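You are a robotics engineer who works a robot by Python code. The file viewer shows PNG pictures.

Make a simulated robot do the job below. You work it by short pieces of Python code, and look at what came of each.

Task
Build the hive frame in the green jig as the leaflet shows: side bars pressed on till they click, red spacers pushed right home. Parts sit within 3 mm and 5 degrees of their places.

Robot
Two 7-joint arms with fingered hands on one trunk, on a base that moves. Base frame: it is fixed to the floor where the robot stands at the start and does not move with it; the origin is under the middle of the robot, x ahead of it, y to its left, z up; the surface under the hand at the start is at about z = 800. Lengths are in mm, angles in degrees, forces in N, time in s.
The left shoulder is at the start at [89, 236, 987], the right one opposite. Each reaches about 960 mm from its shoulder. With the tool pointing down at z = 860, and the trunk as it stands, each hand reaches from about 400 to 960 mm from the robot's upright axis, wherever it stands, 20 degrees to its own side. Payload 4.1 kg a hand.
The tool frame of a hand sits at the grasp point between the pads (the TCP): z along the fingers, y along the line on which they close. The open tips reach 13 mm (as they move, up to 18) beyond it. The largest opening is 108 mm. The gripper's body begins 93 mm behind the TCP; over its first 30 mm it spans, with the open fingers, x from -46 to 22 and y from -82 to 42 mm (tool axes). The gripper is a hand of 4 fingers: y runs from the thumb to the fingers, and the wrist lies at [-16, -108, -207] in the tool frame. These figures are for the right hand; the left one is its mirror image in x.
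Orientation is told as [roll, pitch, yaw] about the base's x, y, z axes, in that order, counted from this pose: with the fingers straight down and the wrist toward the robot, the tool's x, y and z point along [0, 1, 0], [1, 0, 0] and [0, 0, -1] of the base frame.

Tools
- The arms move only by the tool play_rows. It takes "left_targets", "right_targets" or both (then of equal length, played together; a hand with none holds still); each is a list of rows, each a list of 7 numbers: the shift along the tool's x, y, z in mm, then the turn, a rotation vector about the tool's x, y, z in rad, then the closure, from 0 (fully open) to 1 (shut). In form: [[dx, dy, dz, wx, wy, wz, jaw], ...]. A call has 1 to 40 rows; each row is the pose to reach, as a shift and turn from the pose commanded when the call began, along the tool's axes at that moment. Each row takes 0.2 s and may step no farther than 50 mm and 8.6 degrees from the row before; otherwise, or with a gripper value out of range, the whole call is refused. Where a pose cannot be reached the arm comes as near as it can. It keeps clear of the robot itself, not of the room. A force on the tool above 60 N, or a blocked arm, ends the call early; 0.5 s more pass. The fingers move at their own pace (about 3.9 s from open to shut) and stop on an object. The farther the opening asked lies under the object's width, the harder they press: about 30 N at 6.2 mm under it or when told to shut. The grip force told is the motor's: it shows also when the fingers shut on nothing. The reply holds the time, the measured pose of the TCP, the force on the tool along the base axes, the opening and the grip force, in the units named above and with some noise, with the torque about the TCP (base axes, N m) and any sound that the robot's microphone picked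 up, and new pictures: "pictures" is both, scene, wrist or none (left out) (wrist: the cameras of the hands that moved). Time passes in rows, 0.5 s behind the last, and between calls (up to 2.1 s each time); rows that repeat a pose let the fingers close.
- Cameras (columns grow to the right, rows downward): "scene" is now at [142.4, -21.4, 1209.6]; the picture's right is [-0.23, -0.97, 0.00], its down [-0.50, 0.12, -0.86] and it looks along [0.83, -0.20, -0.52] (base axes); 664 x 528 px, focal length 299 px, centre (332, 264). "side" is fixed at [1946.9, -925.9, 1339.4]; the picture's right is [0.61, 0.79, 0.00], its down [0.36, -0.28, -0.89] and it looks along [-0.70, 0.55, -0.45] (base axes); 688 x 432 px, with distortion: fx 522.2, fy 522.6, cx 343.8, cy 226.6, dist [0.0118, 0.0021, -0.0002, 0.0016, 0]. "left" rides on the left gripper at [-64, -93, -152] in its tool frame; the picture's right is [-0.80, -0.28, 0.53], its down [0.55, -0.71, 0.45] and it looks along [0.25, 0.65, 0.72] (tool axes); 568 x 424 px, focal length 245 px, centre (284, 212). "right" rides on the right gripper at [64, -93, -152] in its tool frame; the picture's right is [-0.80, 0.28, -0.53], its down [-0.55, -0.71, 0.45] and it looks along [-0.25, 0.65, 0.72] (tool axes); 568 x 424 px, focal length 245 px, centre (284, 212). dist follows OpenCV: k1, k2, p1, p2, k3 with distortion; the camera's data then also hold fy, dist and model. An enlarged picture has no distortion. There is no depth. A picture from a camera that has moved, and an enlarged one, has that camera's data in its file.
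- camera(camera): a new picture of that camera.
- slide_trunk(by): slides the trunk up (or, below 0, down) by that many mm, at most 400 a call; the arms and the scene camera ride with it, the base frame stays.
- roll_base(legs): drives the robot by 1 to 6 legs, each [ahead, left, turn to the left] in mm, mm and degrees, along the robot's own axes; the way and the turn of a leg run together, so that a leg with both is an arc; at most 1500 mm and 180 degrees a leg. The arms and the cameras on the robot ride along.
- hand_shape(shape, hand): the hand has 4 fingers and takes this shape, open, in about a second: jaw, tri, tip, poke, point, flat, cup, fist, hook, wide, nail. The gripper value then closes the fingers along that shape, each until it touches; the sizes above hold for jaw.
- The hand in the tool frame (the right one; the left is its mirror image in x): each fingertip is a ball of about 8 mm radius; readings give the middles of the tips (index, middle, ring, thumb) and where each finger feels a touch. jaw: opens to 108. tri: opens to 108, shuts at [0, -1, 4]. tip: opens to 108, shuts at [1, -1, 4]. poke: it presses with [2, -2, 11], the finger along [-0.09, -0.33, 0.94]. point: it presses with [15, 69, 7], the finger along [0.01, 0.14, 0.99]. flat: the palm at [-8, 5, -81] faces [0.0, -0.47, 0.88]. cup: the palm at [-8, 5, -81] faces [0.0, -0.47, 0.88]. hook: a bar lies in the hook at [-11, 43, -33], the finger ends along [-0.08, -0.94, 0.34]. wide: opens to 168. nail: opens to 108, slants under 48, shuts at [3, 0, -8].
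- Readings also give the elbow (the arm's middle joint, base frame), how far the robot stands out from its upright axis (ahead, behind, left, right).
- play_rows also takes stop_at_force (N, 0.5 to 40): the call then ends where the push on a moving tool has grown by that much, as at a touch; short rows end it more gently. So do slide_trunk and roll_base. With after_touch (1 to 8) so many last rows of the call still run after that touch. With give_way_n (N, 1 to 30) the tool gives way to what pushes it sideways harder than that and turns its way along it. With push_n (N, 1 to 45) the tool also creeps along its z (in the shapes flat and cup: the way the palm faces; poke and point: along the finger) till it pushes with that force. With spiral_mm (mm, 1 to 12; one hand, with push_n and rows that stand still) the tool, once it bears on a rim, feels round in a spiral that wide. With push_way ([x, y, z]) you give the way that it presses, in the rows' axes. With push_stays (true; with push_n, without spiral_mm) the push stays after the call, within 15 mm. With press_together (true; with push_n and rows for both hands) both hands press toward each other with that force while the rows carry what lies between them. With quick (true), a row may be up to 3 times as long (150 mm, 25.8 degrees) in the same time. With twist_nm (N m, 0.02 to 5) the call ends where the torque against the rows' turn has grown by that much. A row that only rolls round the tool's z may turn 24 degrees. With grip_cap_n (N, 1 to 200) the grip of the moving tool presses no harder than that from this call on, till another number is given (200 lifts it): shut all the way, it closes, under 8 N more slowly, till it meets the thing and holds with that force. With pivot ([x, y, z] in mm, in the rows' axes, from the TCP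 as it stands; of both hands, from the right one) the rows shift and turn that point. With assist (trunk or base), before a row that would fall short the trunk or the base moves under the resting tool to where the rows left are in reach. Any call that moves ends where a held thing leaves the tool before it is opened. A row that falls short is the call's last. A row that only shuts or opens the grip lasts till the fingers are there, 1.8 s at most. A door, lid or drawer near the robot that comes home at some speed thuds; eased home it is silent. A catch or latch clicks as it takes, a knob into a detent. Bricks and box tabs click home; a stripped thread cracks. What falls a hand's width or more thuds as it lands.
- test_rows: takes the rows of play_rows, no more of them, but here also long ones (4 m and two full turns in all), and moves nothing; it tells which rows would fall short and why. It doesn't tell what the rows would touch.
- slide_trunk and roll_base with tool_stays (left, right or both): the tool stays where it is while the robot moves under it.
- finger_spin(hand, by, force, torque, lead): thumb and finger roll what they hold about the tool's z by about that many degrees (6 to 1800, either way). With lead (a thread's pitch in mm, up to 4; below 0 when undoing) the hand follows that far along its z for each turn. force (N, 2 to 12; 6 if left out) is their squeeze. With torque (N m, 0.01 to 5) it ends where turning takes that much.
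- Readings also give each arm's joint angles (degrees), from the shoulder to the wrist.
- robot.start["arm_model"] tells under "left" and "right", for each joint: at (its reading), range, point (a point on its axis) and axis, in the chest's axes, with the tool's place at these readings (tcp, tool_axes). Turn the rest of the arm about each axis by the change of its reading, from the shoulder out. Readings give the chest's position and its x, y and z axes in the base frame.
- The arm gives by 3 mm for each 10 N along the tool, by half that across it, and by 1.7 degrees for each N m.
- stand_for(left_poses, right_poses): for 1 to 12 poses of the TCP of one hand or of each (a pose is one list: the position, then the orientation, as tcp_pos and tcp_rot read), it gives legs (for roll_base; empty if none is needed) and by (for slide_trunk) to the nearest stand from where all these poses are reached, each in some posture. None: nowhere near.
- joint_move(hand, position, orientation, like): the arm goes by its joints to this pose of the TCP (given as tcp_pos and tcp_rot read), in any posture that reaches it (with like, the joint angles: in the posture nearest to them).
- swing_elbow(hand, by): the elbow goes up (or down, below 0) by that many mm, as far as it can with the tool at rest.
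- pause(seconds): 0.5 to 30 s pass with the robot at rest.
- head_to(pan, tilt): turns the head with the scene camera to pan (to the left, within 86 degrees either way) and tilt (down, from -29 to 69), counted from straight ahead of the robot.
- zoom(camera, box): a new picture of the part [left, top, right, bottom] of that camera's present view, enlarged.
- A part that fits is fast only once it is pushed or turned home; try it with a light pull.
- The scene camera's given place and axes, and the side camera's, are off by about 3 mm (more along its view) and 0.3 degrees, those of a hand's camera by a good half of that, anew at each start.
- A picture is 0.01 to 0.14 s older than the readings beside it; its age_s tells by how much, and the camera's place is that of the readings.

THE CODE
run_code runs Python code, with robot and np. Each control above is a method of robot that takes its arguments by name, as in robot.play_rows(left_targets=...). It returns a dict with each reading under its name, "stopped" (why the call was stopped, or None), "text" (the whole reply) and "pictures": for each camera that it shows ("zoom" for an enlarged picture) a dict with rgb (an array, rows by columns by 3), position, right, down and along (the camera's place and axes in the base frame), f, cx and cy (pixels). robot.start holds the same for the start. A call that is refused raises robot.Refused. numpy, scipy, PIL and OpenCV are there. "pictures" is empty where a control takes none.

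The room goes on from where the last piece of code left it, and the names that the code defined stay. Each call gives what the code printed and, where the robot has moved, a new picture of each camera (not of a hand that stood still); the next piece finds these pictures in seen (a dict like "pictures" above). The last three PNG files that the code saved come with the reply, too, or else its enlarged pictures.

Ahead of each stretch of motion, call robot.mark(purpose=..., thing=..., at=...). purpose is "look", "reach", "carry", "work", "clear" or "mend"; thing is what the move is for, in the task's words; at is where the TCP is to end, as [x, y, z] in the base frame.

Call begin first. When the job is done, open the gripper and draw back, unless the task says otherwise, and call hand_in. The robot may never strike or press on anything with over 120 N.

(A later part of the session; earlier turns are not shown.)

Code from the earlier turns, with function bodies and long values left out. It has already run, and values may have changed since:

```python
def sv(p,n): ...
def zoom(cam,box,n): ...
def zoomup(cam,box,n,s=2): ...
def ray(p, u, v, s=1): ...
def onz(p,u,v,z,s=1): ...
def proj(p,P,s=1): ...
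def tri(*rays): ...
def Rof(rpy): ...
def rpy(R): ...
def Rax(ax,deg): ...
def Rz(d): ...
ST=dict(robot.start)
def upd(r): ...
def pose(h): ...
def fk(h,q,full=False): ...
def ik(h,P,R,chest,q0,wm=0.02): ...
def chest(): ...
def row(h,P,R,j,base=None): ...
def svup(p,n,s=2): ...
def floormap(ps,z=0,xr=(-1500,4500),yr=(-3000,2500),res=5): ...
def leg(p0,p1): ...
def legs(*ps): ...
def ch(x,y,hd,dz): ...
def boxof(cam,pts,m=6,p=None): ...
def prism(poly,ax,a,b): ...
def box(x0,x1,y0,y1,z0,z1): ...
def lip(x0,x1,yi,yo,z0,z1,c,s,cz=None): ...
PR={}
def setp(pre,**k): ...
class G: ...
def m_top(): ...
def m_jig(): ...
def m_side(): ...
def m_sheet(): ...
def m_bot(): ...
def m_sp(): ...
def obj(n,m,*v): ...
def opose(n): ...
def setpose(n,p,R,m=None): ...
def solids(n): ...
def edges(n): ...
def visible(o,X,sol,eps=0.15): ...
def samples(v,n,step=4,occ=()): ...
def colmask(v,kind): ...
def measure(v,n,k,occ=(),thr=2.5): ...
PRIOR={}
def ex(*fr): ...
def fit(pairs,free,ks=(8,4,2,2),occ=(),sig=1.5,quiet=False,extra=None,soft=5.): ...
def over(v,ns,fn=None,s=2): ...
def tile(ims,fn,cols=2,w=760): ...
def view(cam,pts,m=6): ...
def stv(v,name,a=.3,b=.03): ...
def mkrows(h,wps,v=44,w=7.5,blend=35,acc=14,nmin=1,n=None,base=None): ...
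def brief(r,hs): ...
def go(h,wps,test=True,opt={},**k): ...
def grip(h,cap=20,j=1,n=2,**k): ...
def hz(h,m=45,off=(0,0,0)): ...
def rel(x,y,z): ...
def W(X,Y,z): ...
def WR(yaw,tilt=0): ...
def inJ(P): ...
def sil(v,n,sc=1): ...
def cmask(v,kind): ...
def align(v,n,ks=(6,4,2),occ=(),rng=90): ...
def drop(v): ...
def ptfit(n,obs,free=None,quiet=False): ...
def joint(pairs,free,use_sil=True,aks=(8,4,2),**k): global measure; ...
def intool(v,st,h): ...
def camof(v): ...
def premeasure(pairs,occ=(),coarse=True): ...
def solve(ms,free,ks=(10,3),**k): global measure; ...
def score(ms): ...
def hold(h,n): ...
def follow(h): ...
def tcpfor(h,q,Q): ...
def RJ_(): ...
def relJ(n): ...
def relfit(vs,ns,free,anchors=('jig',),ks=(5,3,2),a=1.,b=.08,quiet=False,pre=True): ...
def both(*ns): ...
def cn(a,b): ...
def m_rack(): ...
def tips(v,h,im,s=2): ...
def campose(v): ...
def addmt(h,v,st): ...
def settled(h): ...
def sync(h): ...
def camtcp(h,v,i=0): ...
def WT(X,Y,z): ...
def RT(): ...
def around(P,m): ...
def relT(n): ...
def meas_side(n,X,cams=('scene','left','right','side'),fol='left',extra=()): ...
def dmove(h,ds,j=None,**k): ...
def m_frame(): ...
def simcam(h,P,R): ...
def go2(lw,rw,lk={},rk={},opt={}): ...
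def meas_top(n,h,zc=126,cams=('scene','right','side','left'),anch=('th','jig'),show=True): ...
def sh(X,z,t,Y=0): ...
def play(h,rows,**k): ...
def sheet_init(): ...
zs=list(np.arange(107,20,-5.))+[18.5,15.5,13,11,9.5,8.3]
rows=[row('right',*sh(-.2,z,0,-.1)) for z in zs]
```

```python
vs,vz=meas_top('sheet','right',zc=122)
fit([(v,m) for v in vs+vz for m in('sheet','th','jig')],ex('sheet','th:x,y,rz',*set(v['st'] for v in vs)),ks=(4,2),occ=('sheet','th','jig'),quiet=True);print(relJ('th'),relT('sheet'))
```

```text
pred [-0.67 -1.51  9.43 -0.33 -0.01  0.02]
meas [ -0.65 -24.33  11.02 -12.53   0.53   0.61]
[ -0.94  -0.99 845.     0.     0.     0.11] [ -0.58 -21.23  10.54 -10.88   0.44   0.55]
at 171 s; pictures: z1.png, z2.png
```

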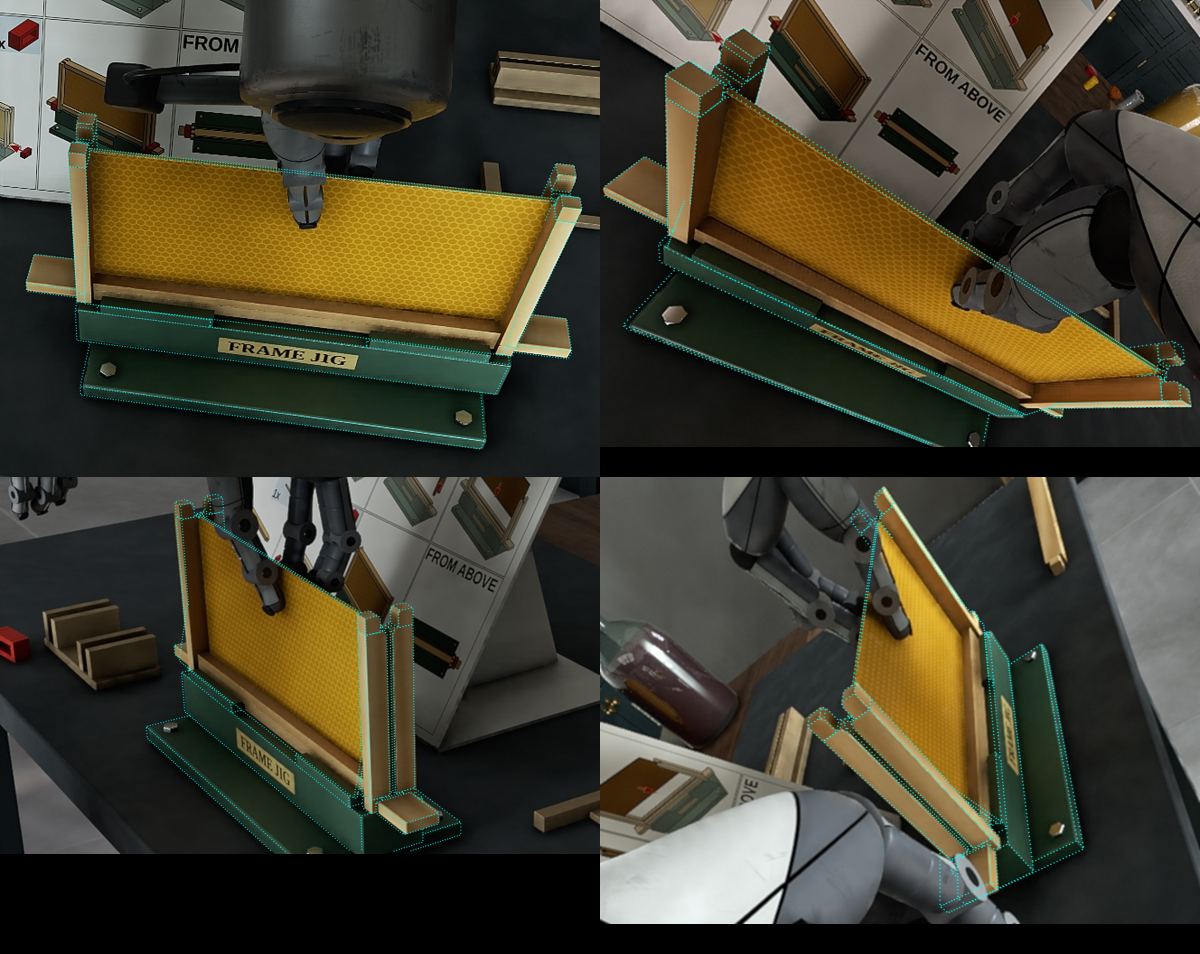

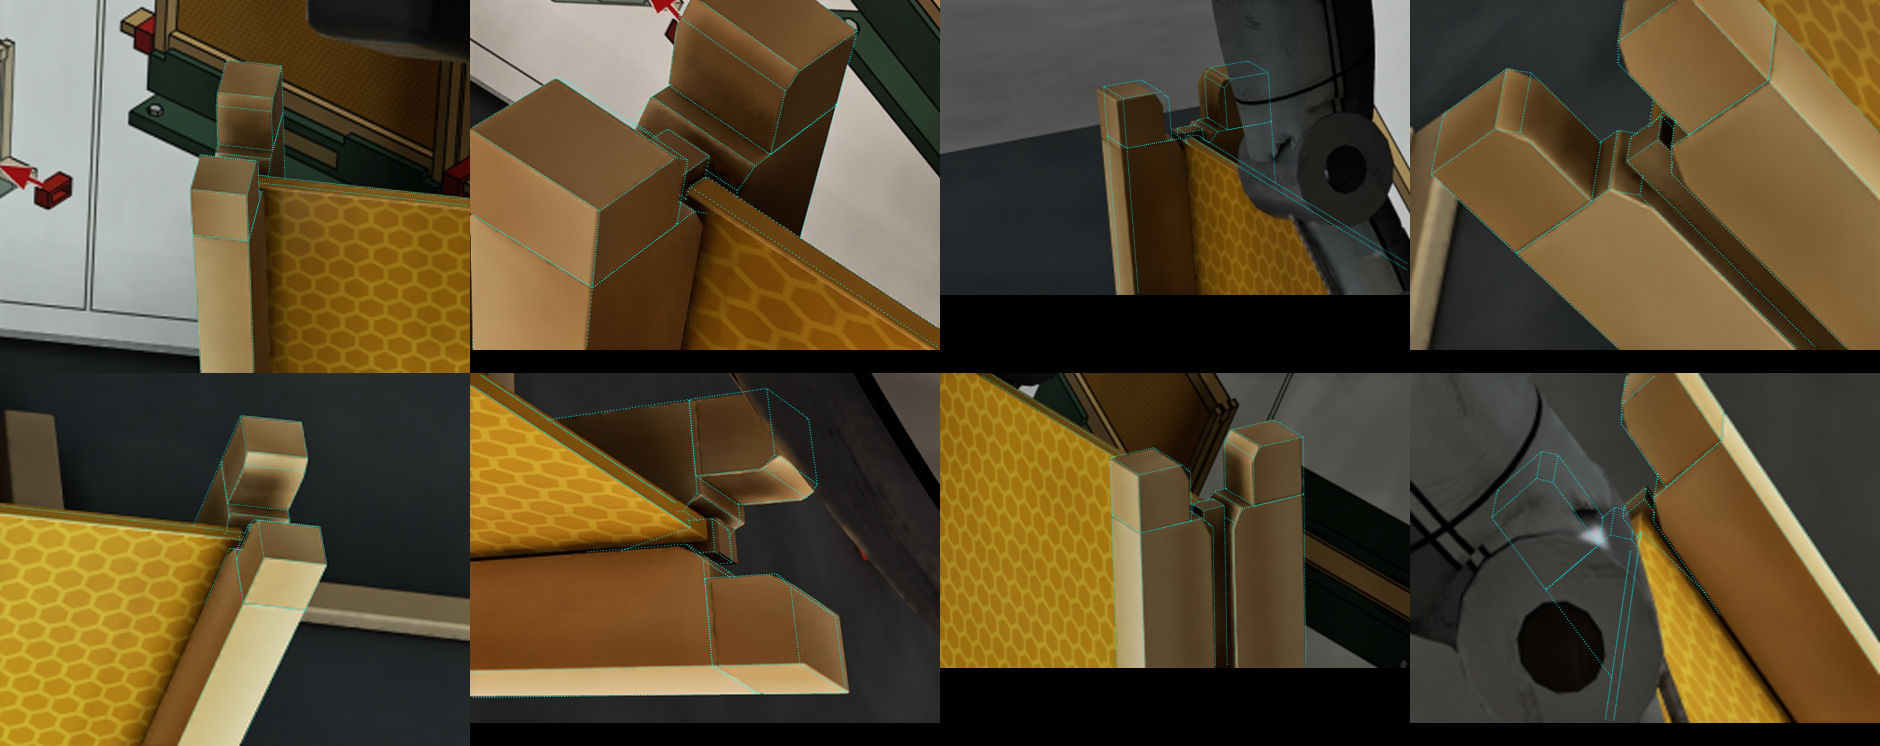

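```python
setpose('sheet',WT(0,0,9.4),RT())
robot.mark(purpose='clear',thing='foundation sheet',at=list(W(0,0,1030)))
r=play('right',[[0,0,.5,0,0,0,.74]])
robot.mark(purpose='reach',thing='bottom bar',at=list(W(396.4,-88.5,813)))
p,R=pose('right')
r=go('right',[(p+[0,0,85],R,.72),(W(260,-55,1030),WR(0),.68),(W(396.4,-88.5,910),WR(0),.66),(W(396.4,-88.5,840),WR(0),.66)],blend=25,acc=8);print(ST['right_joint angles'])
```

```text
t: 172.9 | right_tcp_pos: [1061.5, -389.9, 949.1] | right_tcp_rot: [-5.3, -1.3, 82.6] | right_force: [-0.2, -0.6, -1.1] | right_moment: [-0.04, 0.01, 0.02] | right_grip_width: 28.3 | right_grip_force: 0.0 | right_fingertips: [[9.1, 22.3, 3.6], [-9.3, 21.9, 5.0], [-26.9, 23.4, 0.4], [-0.2, -22.5, 2.9]] | stopped: None
   tcp in jig [ -1.03  -0.52 949.1 ]
   reading minus asked (jig axes) [ 0.93 -0.83 -0.6 ]
t: 177.9 | right_tcp_pos: [1450.2, -511.4, 839.0] | right_tcp_rot: [-0.1, -0.2, 85.1] | right_force: [0.3, -0.4, 0.7] | right_moment: [0.02, 0.0, -0.01] | right_grip_width: 37.3 | right_grip_force: 0.0 | right_fingertips: [[9.3, 26.5, 4.4], [-10.1, 26.0, 3.8], [-26.5, 25.7, -0.3], [-2.7, -25.8, 3.7]] | stopped: None
   tcp in jig [396.69 -88.1  839.  ]
   reading minus asked (jig axes) [ 0.29  0.4  -1.  ]
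[46.9, 102.4, -75.1, 123.3, -135.5, 34.2, -112.4]
at 178 s; pictures: scene, right, side
```

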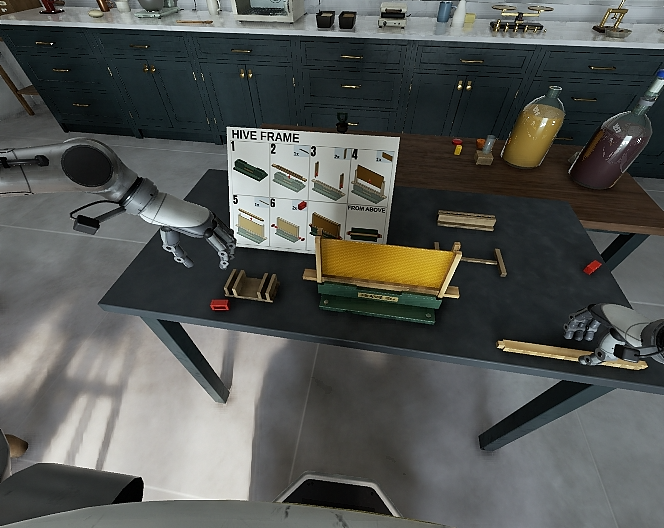

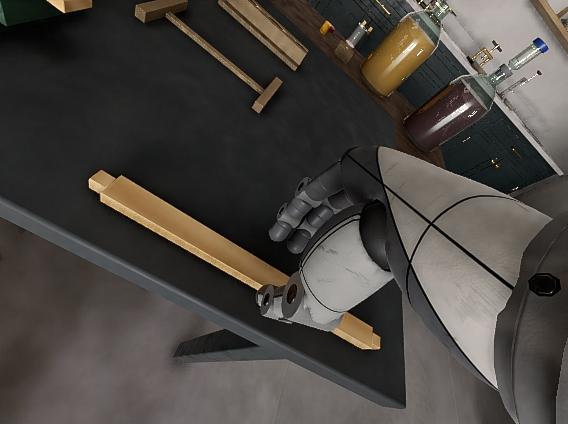

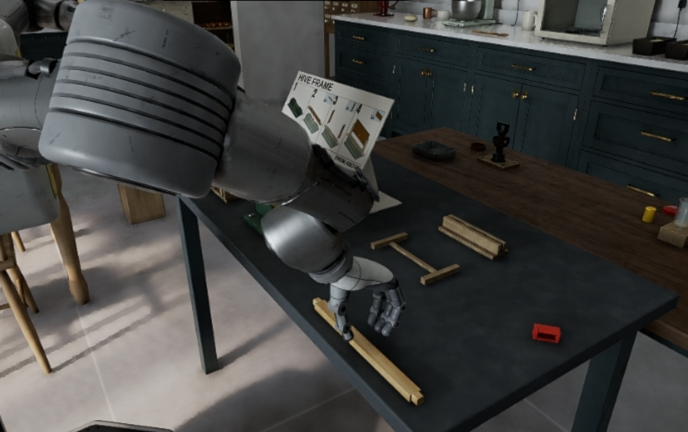

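```python
vs=[view(c,both('jig','th')) for c in('scene','left','side')]
relfit(vs,['th','sheet'],ex('th:x,y,z,rz,rx','sheet:z'),a=1.5);print(relT('sheet'))
tile([over(v,['th','jig','sheet']) for v in vs],'z1.png',cols=3,w=600)
v2=[view(c,both('bot')) for c in('scene','right','side')]
setp('B',wt=12)
relfit(v2,['bot'],ex('bot:x,y,rz','B:wt,L,Lb'),anchors=(),a=1.5,pre=False,ks=(6,4,2));print({k:round(PR[k],2) for k in ex('B')})
tile([tips(v,'right',over(v,['bot'])) for v in v2],'z2.png',cols=3,w=600)
```

```text
scene/th:1021:0.25 scene/sheet:260:0.50 scene/jig:643:0.50 left/th:744:0.50 left/sheet:87:0.75 left/jig:276:0.25 side/th:11:0.25 side/jig:80:0.25
s28left [-0.88  1.91 -0.   -0.06  0.03  0.03]
s28scene [ 0.32 -0.13  0.06 -0.01 -0.01  0.06]
s28side [ 0.02 -0.02  0.    0.    0.    0.  ]
th in jig frame [ -0.91  -0.12 844.98   0.     0.     0.15]
sheet in jig frame [ -0.94  -0.99 855.02   0.     0.     0.11]
[-0.04 -0.87 10.04  0.    0.   -0.04]
scene/bot:406:0.25 right/bot:393:0.25 side/bot:394:0.00
s29right [0.57 1.   0.3  0.   0.03 0.03]
s29scene [ 0.43  0.25 -0.14  0.01 -0.   -0.01]
s29side [-0.01 -0.06 -0.    0.   -0.   -0.  ]
bot in jig frame [396.66 -89.46 799.43   0.     0.     0.  ]
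{'B.L': 279.93, 'B.Lb': 257.98, 'B.w': 19.45, 'B.h': 12.2, 'B.wt': 10.09}
at 178 s; pictures: z1.png, z2.png
```

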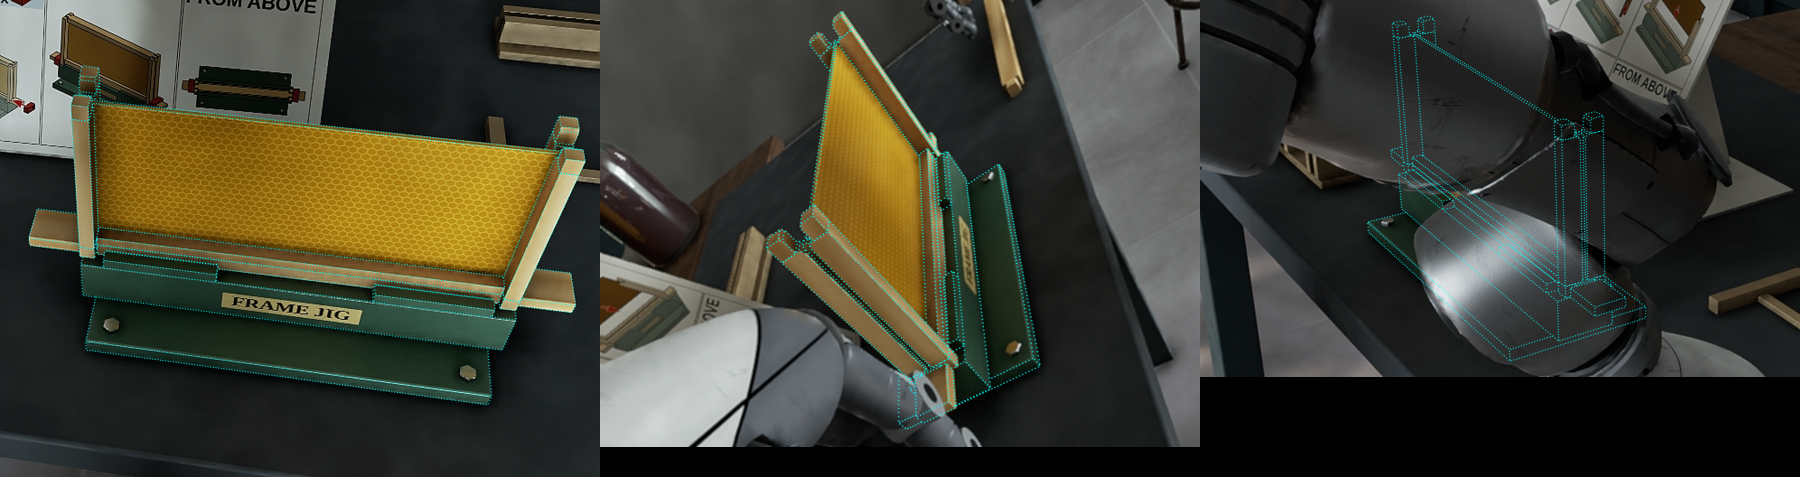

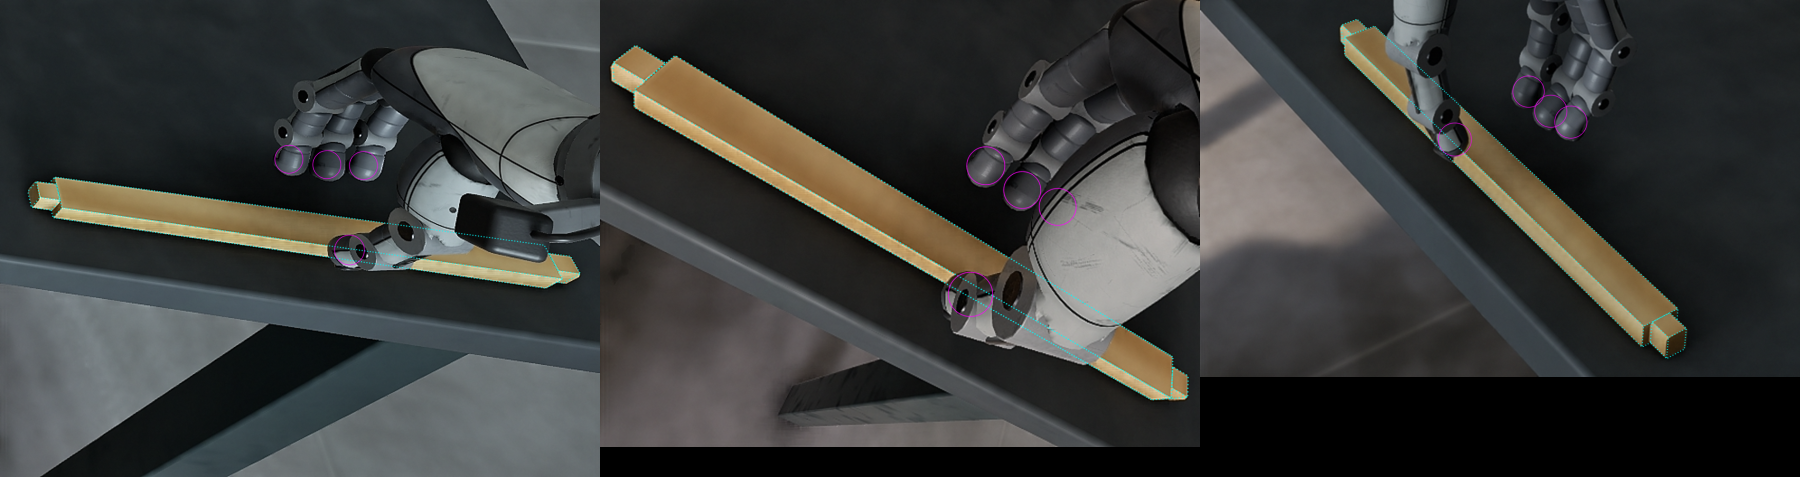

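```python
rows=[row('right',W(396.5,-88.3,z),WR(0),j) for z,j in [(835,.67),(830,.68),(825,.69),(820,.7),(816.5,.7),(814,.7),(812.5,.7),(811.3,.7)]]
r=play('right',rows,stop_at_force=3)
r=grip('right',15)
```

```text
t: 180.3 | right_tcp_pos: [1448.3, -510.1, 813.8] | right_tcp_rot: [0.0, -0.2, 85.1] | right_force: [0.5, 0.0, 1.4] | right_moment: [0.01, -0.03, -0.03] | right_grip_width: 33.7 | right_grip_force: 0.0 | right_fingertips: [[9.6, 24.1, 4.4], [-9.6, 24.3, 3.4], [-27.7, 23.4, -0.3], [-2.3, -24.2, 2.9]] | right_touch: [[13.2, 24.1, 12.5], -, -, -] | stopped in row 8 (right hand): the force on the tool changed by as much as was asked; the commanded pose now lies on the row's line, as far along as the tool got | stopped: stopped in row 8 (right hand): the force on the tool changed by as much as was asked; the commanded pose now lies on the row's line, as far along as the tool got
   tcp in jig [394.69 -86.97 813.8 ]
   reading minus asked (jig axes) [-1.81  1.33  2.5 ]
t: 182.2 | right_tcp_pos: [1448.3, -510.1, 814.2] | right_tcp_rot: [0.0, -0.1, 85.1] | right_force: [0.1, 0.2, 2.7] | right_mean force: [0.11, -0.27, 1.73] | right_moment: [-0.04, 0.02, 0.0] | right_grip_width: 11.6 | right_grip_force: 15.0 | right_fingertips: [[9.1, 13.0, 3.5], [-8.5, 13.5, 3.4], [-27.3, 12.5, -0.2], [-0.6, -18.3, 4.2]] | right_touch: [[8.5, 7.3, 4.2], [-9.0, 6.6, 3.7], [-26.8, 7.1, 0.7], [0.3, -12.4, 4.1]] | stopped: None
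   tcp in jig [394.69 -86.97 814.2 ]
   reading minus asked (jig axes) [0.  0.  0.4]
at 182 s; pictures: scene, right, side
```

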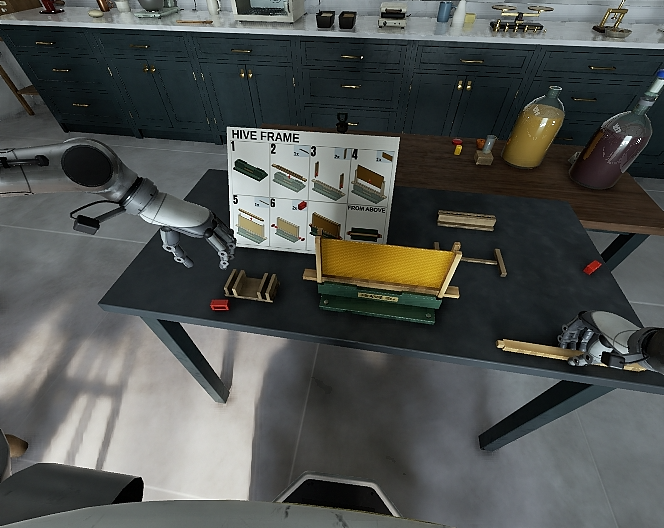

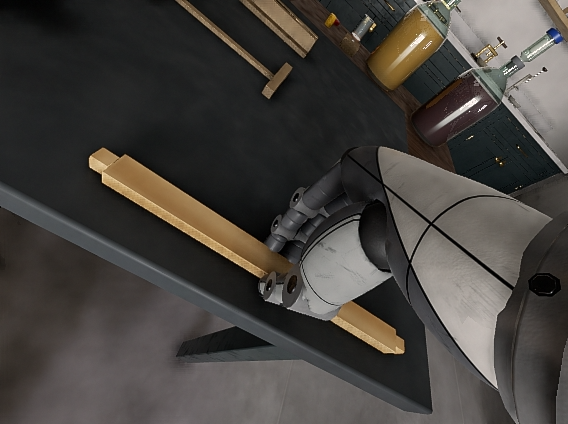

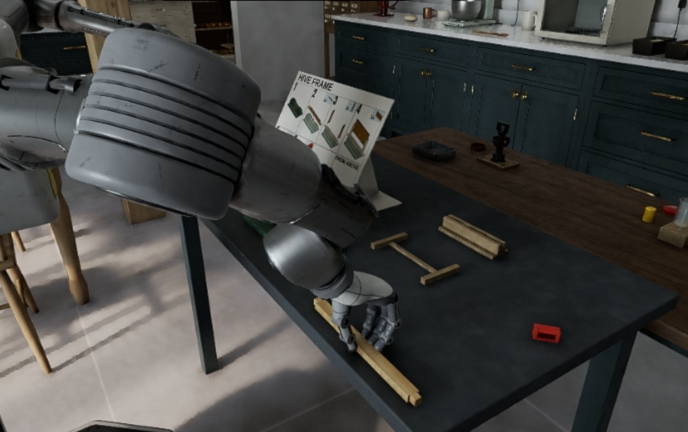

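```python
v2=[view(c,both('bot')) for c in('scene','right','side')]
relfit(v2,['bot'],ex('bot'),anchors=(),a=1.5);print(hold('right','bot'))
v3=[view(c,hz('right',30)) for c in('scene','right','side')]
tile([over(v,['bot']) for v in v2]+[v['rgb'] for v in v3],'z2.png',cols=3,w=600)
```

```text
scene/bot:331:0.25 right/bot:420:0.00 side/bot:381:0.00
s30right [ 0.51  1.   -0.21 -0.03  0.02  0.02]
s30scene [ 0.33  0.03 -0.88 -0.01  0.03 -0.03]
s30side [ 0.01 -0.07  0.    0.    0.   -0.  ]
bot in jig frame [396.93 -90.96 799.93  -0.91  -0.05  -0.99]
('bot', array([-2.24, -4.01, 14.26]), array([[-1.  , -0.02,  0.  ],
       [-0.02,  1.  ,  0.02],
       [-0.  ,  0.02, -1.  ]]))
at 182 s; pictures: z2.png
```

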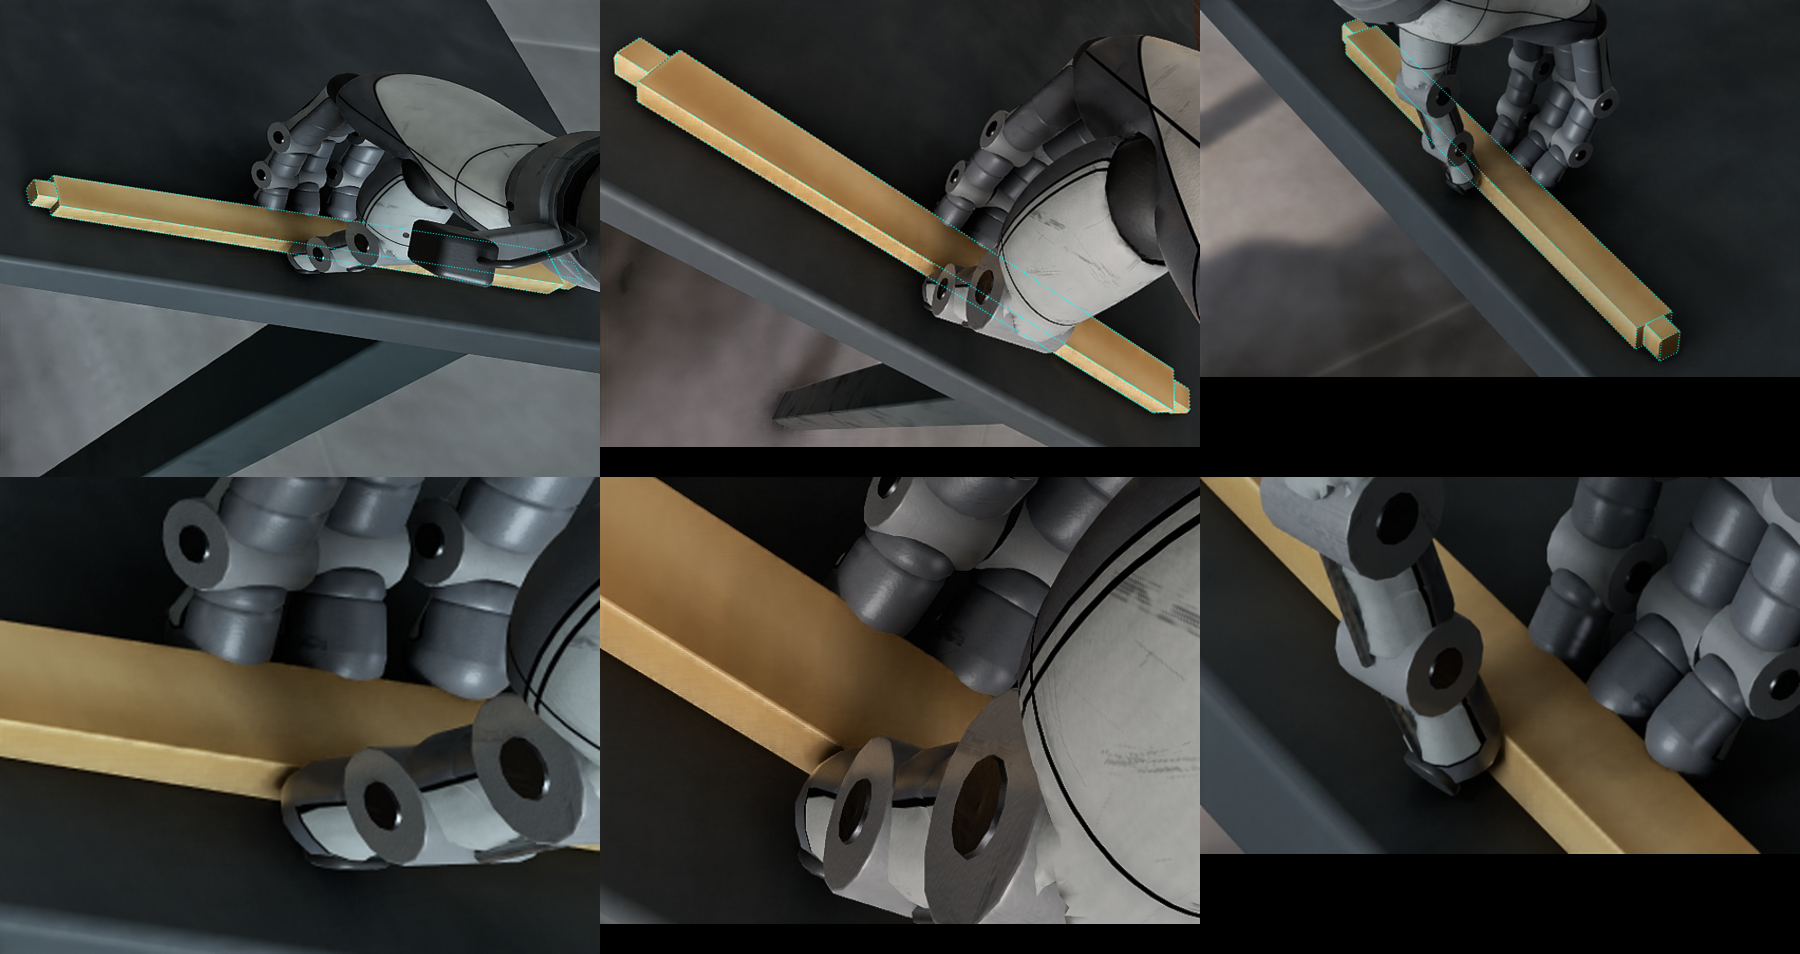

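```python
robot.mark(purpose='carry',thing='bottom bar',at=list(tcpfor('right',WT(0,0,125),RT())[0]))
r=dmove('right',[(0,0,5),(0,2,14),(0,5,25)])
t=r['right_touch'];print(t)
assert r['stopped'] is None and r['right_grip_width']>9
p,R=pose('right');P,R2=tcpfor('right',WT(0,0,145),RT())
r=go('right',[(W(370,-40,P[2]+18),R2,1),(P+[5,0,20],R2,1),(P,R2,1)],v=38,blend=25,acc=8);print(ST['right_joint angles'])
```

```text
t: 183.3 | right_tcp_pos: [1449.0, -504.1, 837.7] | right_tcp_rot: [0.0, -0.2, 85.1] | right_force: [-0.2, 0.2, -0.3] | right_moment: [0.01, 0.0, 0.0] | right_grip_width: 11.5 | right_grip_force: 14.8 | right_fingertips: [[9.6, 13.3, 4.3], [-8.5, 13.5, 3.4], [-27.3, 12.5, -0.2], [-0.6, -18.3, 4.2]] | right_touch: [[8.4, 7.1, 4.5], [-8.7, 6.9, 3.1], [-27.1, 6.2, 1.8], [-1.4, -11.9, 3.6]] | stopped: None
   tcp in jig [394.87 -80.93 837.7 ]
   reading minus asked (jig axes) [ 0.18  1.04 -1.5 ]
[[8.4, 7.1, 4.5], [-8.7, 6.9, 3.1], [-27.1, 6.2, 1.8], [-1.4, -11.9, 3.6]]
t: 188.5 | right_tcp_pos: [1060.0, -386.8, 1003.8] | right_tcp_rot: [0.2, -0.9, 86.3] | right_force: [-0.2, 0.5, -0.2] | right_moment: [-0.04, -0.01, 0.01] | right_grip_width: 11.4 | right_grip_force: 15.0 | right_fingertips: [[9.6, 13.3, 4.3], [-9.5, 12.9, 5.3], [-27.3, 12.5, -0.2], [-0.6, -18.3, 4.2]] | right_touch: [[9.0, 8.7, 3.8], [-9.8, 7.9, 4.9], [-27.1, 6.2, 2.8], [-0.6, -11.4, 4.3]] | stopped: None
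   tcp in jig [  -2.79    2.44 1003.8 ]
   reading minus asked (jig axes) [ 0.43 -1.16 -0.51]
[84.8, 46.6, -66.3, 114.2, -121.9, 91.3, -94.6]
at 189 s; pictures: scene, right, side
```

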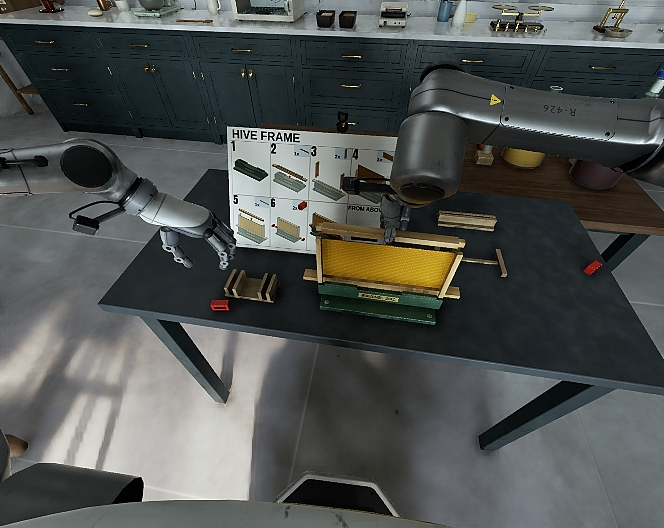

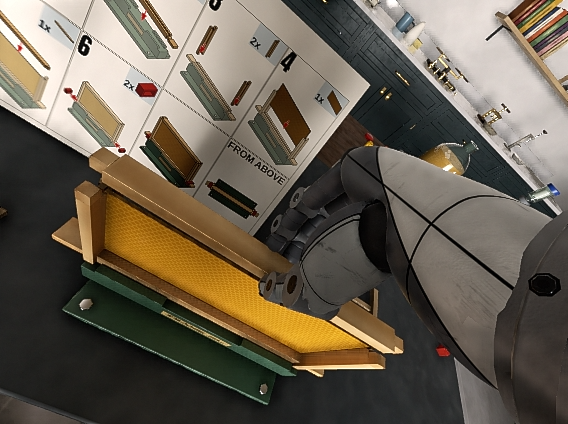

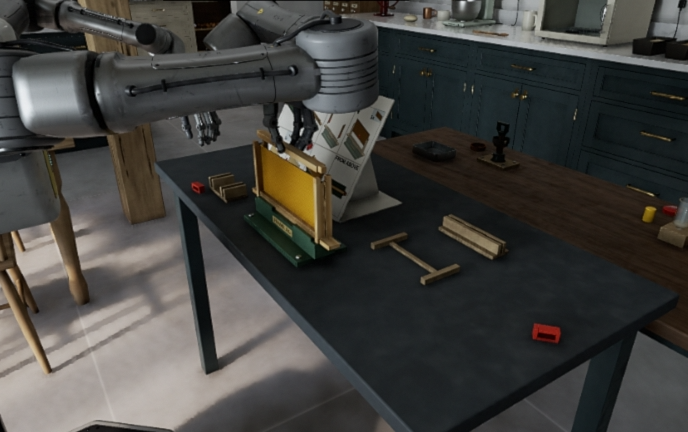

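```python
vs,vz=meas_top('bot','right',zc=138,anch=('th','jig','sheet'))
```

```text
pred [  0.39  -1.19 144.49  -0.11   0.16   0.05]
meas [-24.42 148.6  -45.   -39.81 -41.59 -38.59]
at 189 s; pictures: z1.png, z2.png
```

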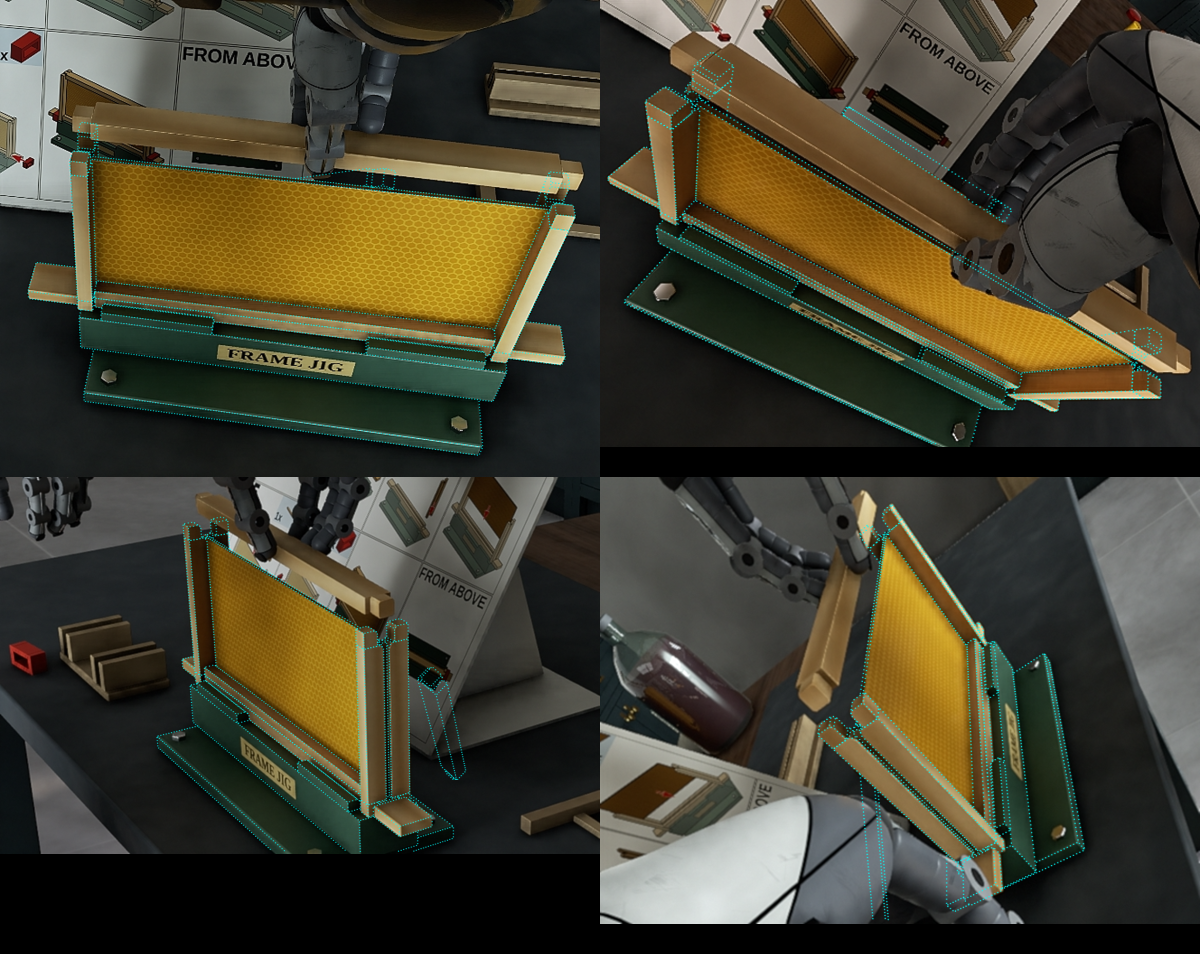

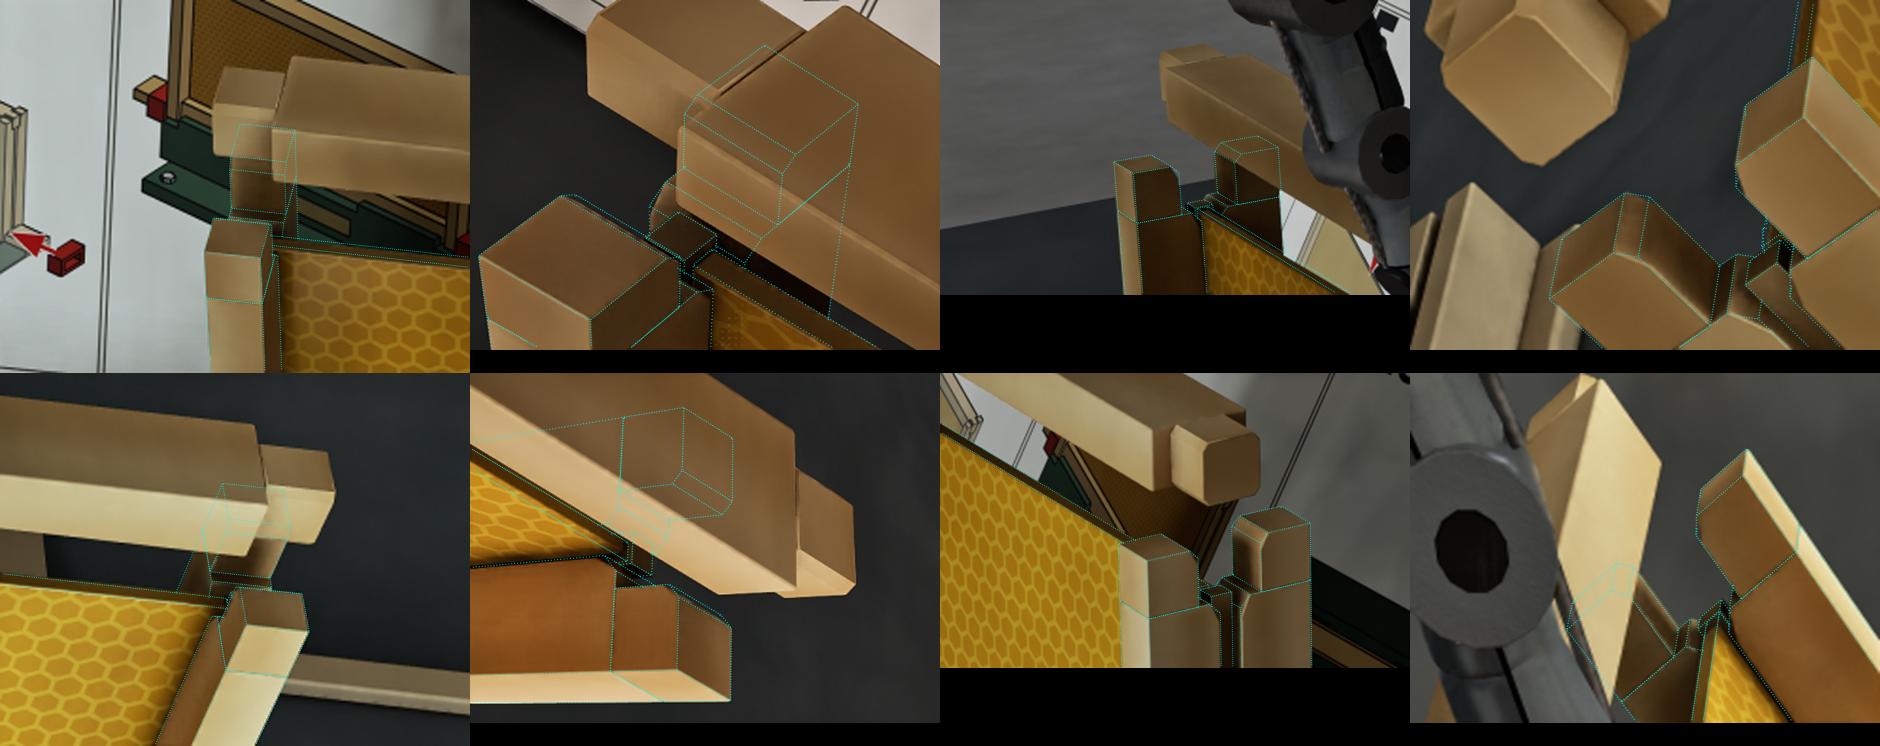

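```python
import inspect
follow('right');print(relT('bot'),relJ('th'))
vs=[view(c,both('bot','th')) for c in ('scene','right','side','left')]
tile([over(v,('bot','th','jig')) for v in vs],'z1.png',w=700)
```

```text
[  0.39  -1.19 144.49  -0.11   0.16   0.05] [ -0.91  -0.12 844.98   0.     0.     0.15]
at 189 s; pictures: z1.png
```

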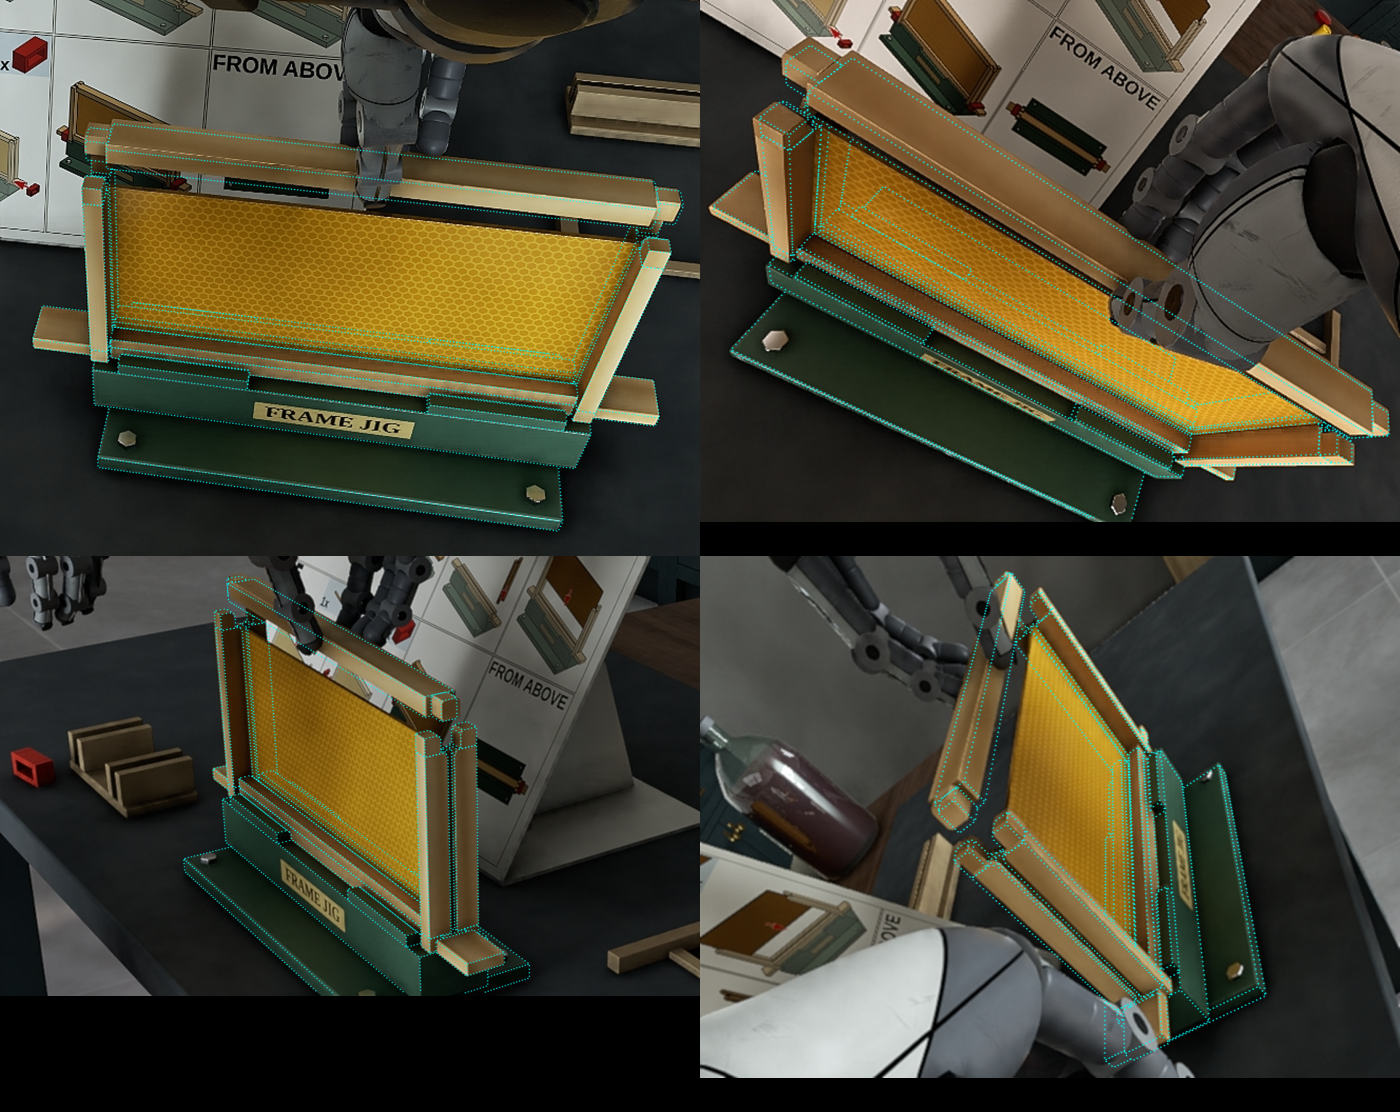

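```python
print(ex('bot'),[k for k in PRIOR if k.startswith('bot')],{k:PRIOR[k] for k in PRIOR if k.startswith('bot')})
```

```text
['bot.x', 'bot.y', 'bot.z', 'bot.rx', 'bot.ry', 'bot.rz'] ['bot.z'] {'bot.z': (800, 0.2)}
at 189 s; pictures: none, as the robot has not moved
```

```python
del PRIOR['bot.z']
print({k:PRIOR[k] for k in PRIOR if k.split('.')[0] in ('p1','p2','th','jig','sheet')})
vs,vz=meas_top('bot','right',zc=140)
```

```text
{'jig.z': (800, 0.2), 'p1.z': (809.4, 0.2), 'p2.z': (809.4, 0.2)}
pred [  0.39  -1.19 144.49  -0.11   0.16   0.05]
meas [ -0.39   1.14 144.75  -0.48   0.56  -0.15]
at 189 s; pictures: z1.png, z2.png
```

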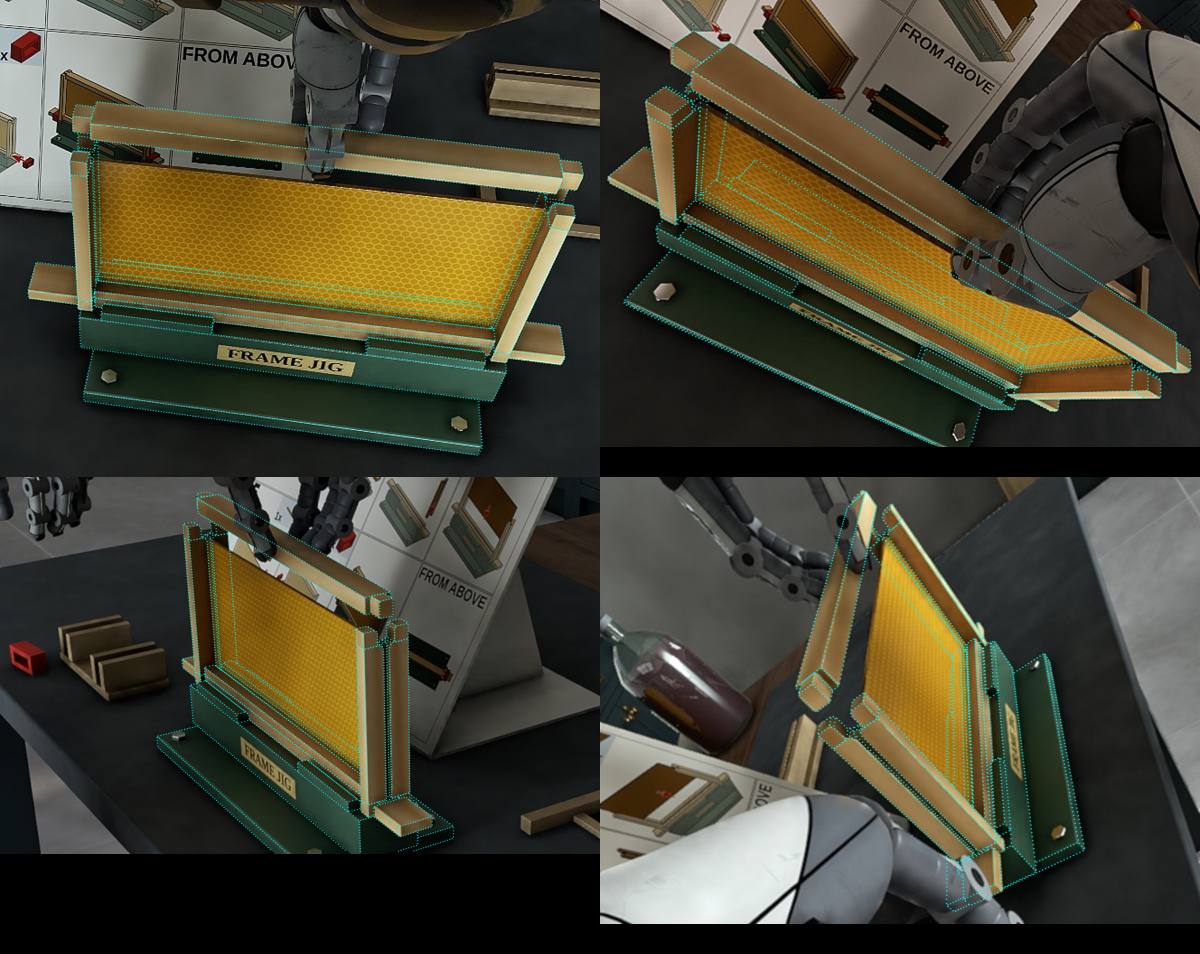

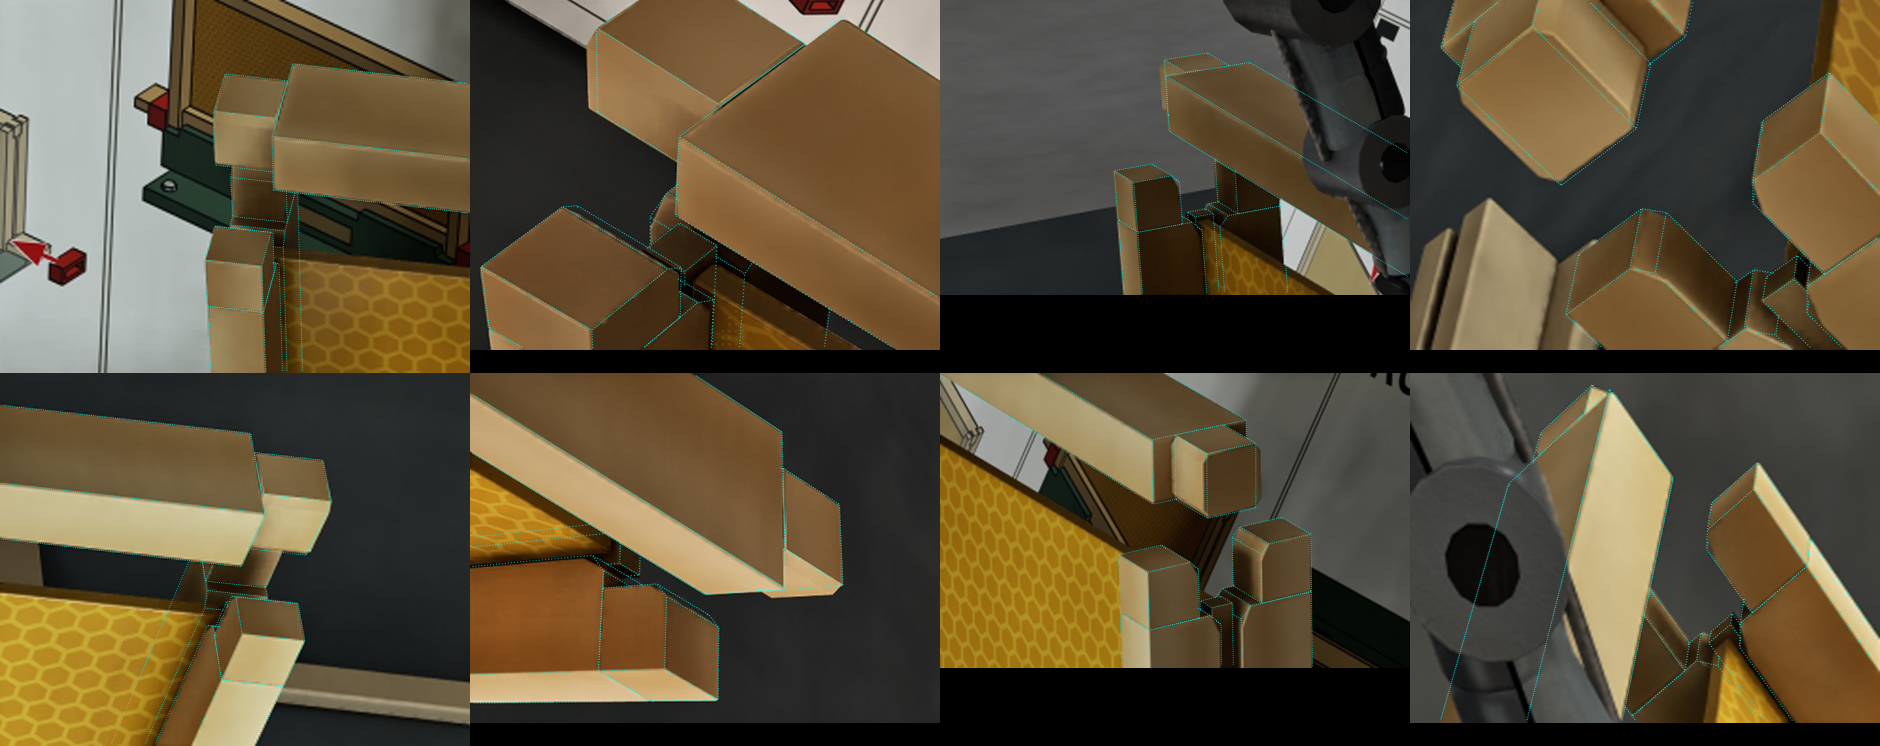

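```python
hold('right','bot')
P,R=tcpfor('right',WT(0,0,137.6),RT())
Pf,_=tcpfor('right',WT(0,0,125.1),RT())
robot.mark(purpose='carry',thing='bottom bar',at=[float(x) for x in Pf])
r=go('right',[(P,R,1)],n=3,opt=dict(stop_at_force=3))
```

```text
t: 189.6 | right_tcp_pos: [1061.5, -387.6, 997.6] | right_tcp_rot: [-0.5, -1.5, 86.3] | right_force: [-0.3, 0.1, -0.8] | right_moment: [-0.02, -0.01, 0.02] | right_grip_width: 11.4 | right_grip_force: 14.7 | right_fingertips: [[9.6, 13.3, 4.3], [-9.5, 12.9, 5.3], [-27.3, 12.5, -0.2], [-0.6, -18.3, 4.2]] | right_touch: [[9.7, 8.2, 4.6], [-10.6, 7.7, 5.8], [-27.1, 6.8, 2.0], [-0.5, -12.2, 4.2]] | stopped: None
   tcp in jig [ -1.22   1.77 997.6 ]
   reading minus asked (jig axes) [1.31 0.6  0.95]
at 190 s; pictures: scene, right, side
```

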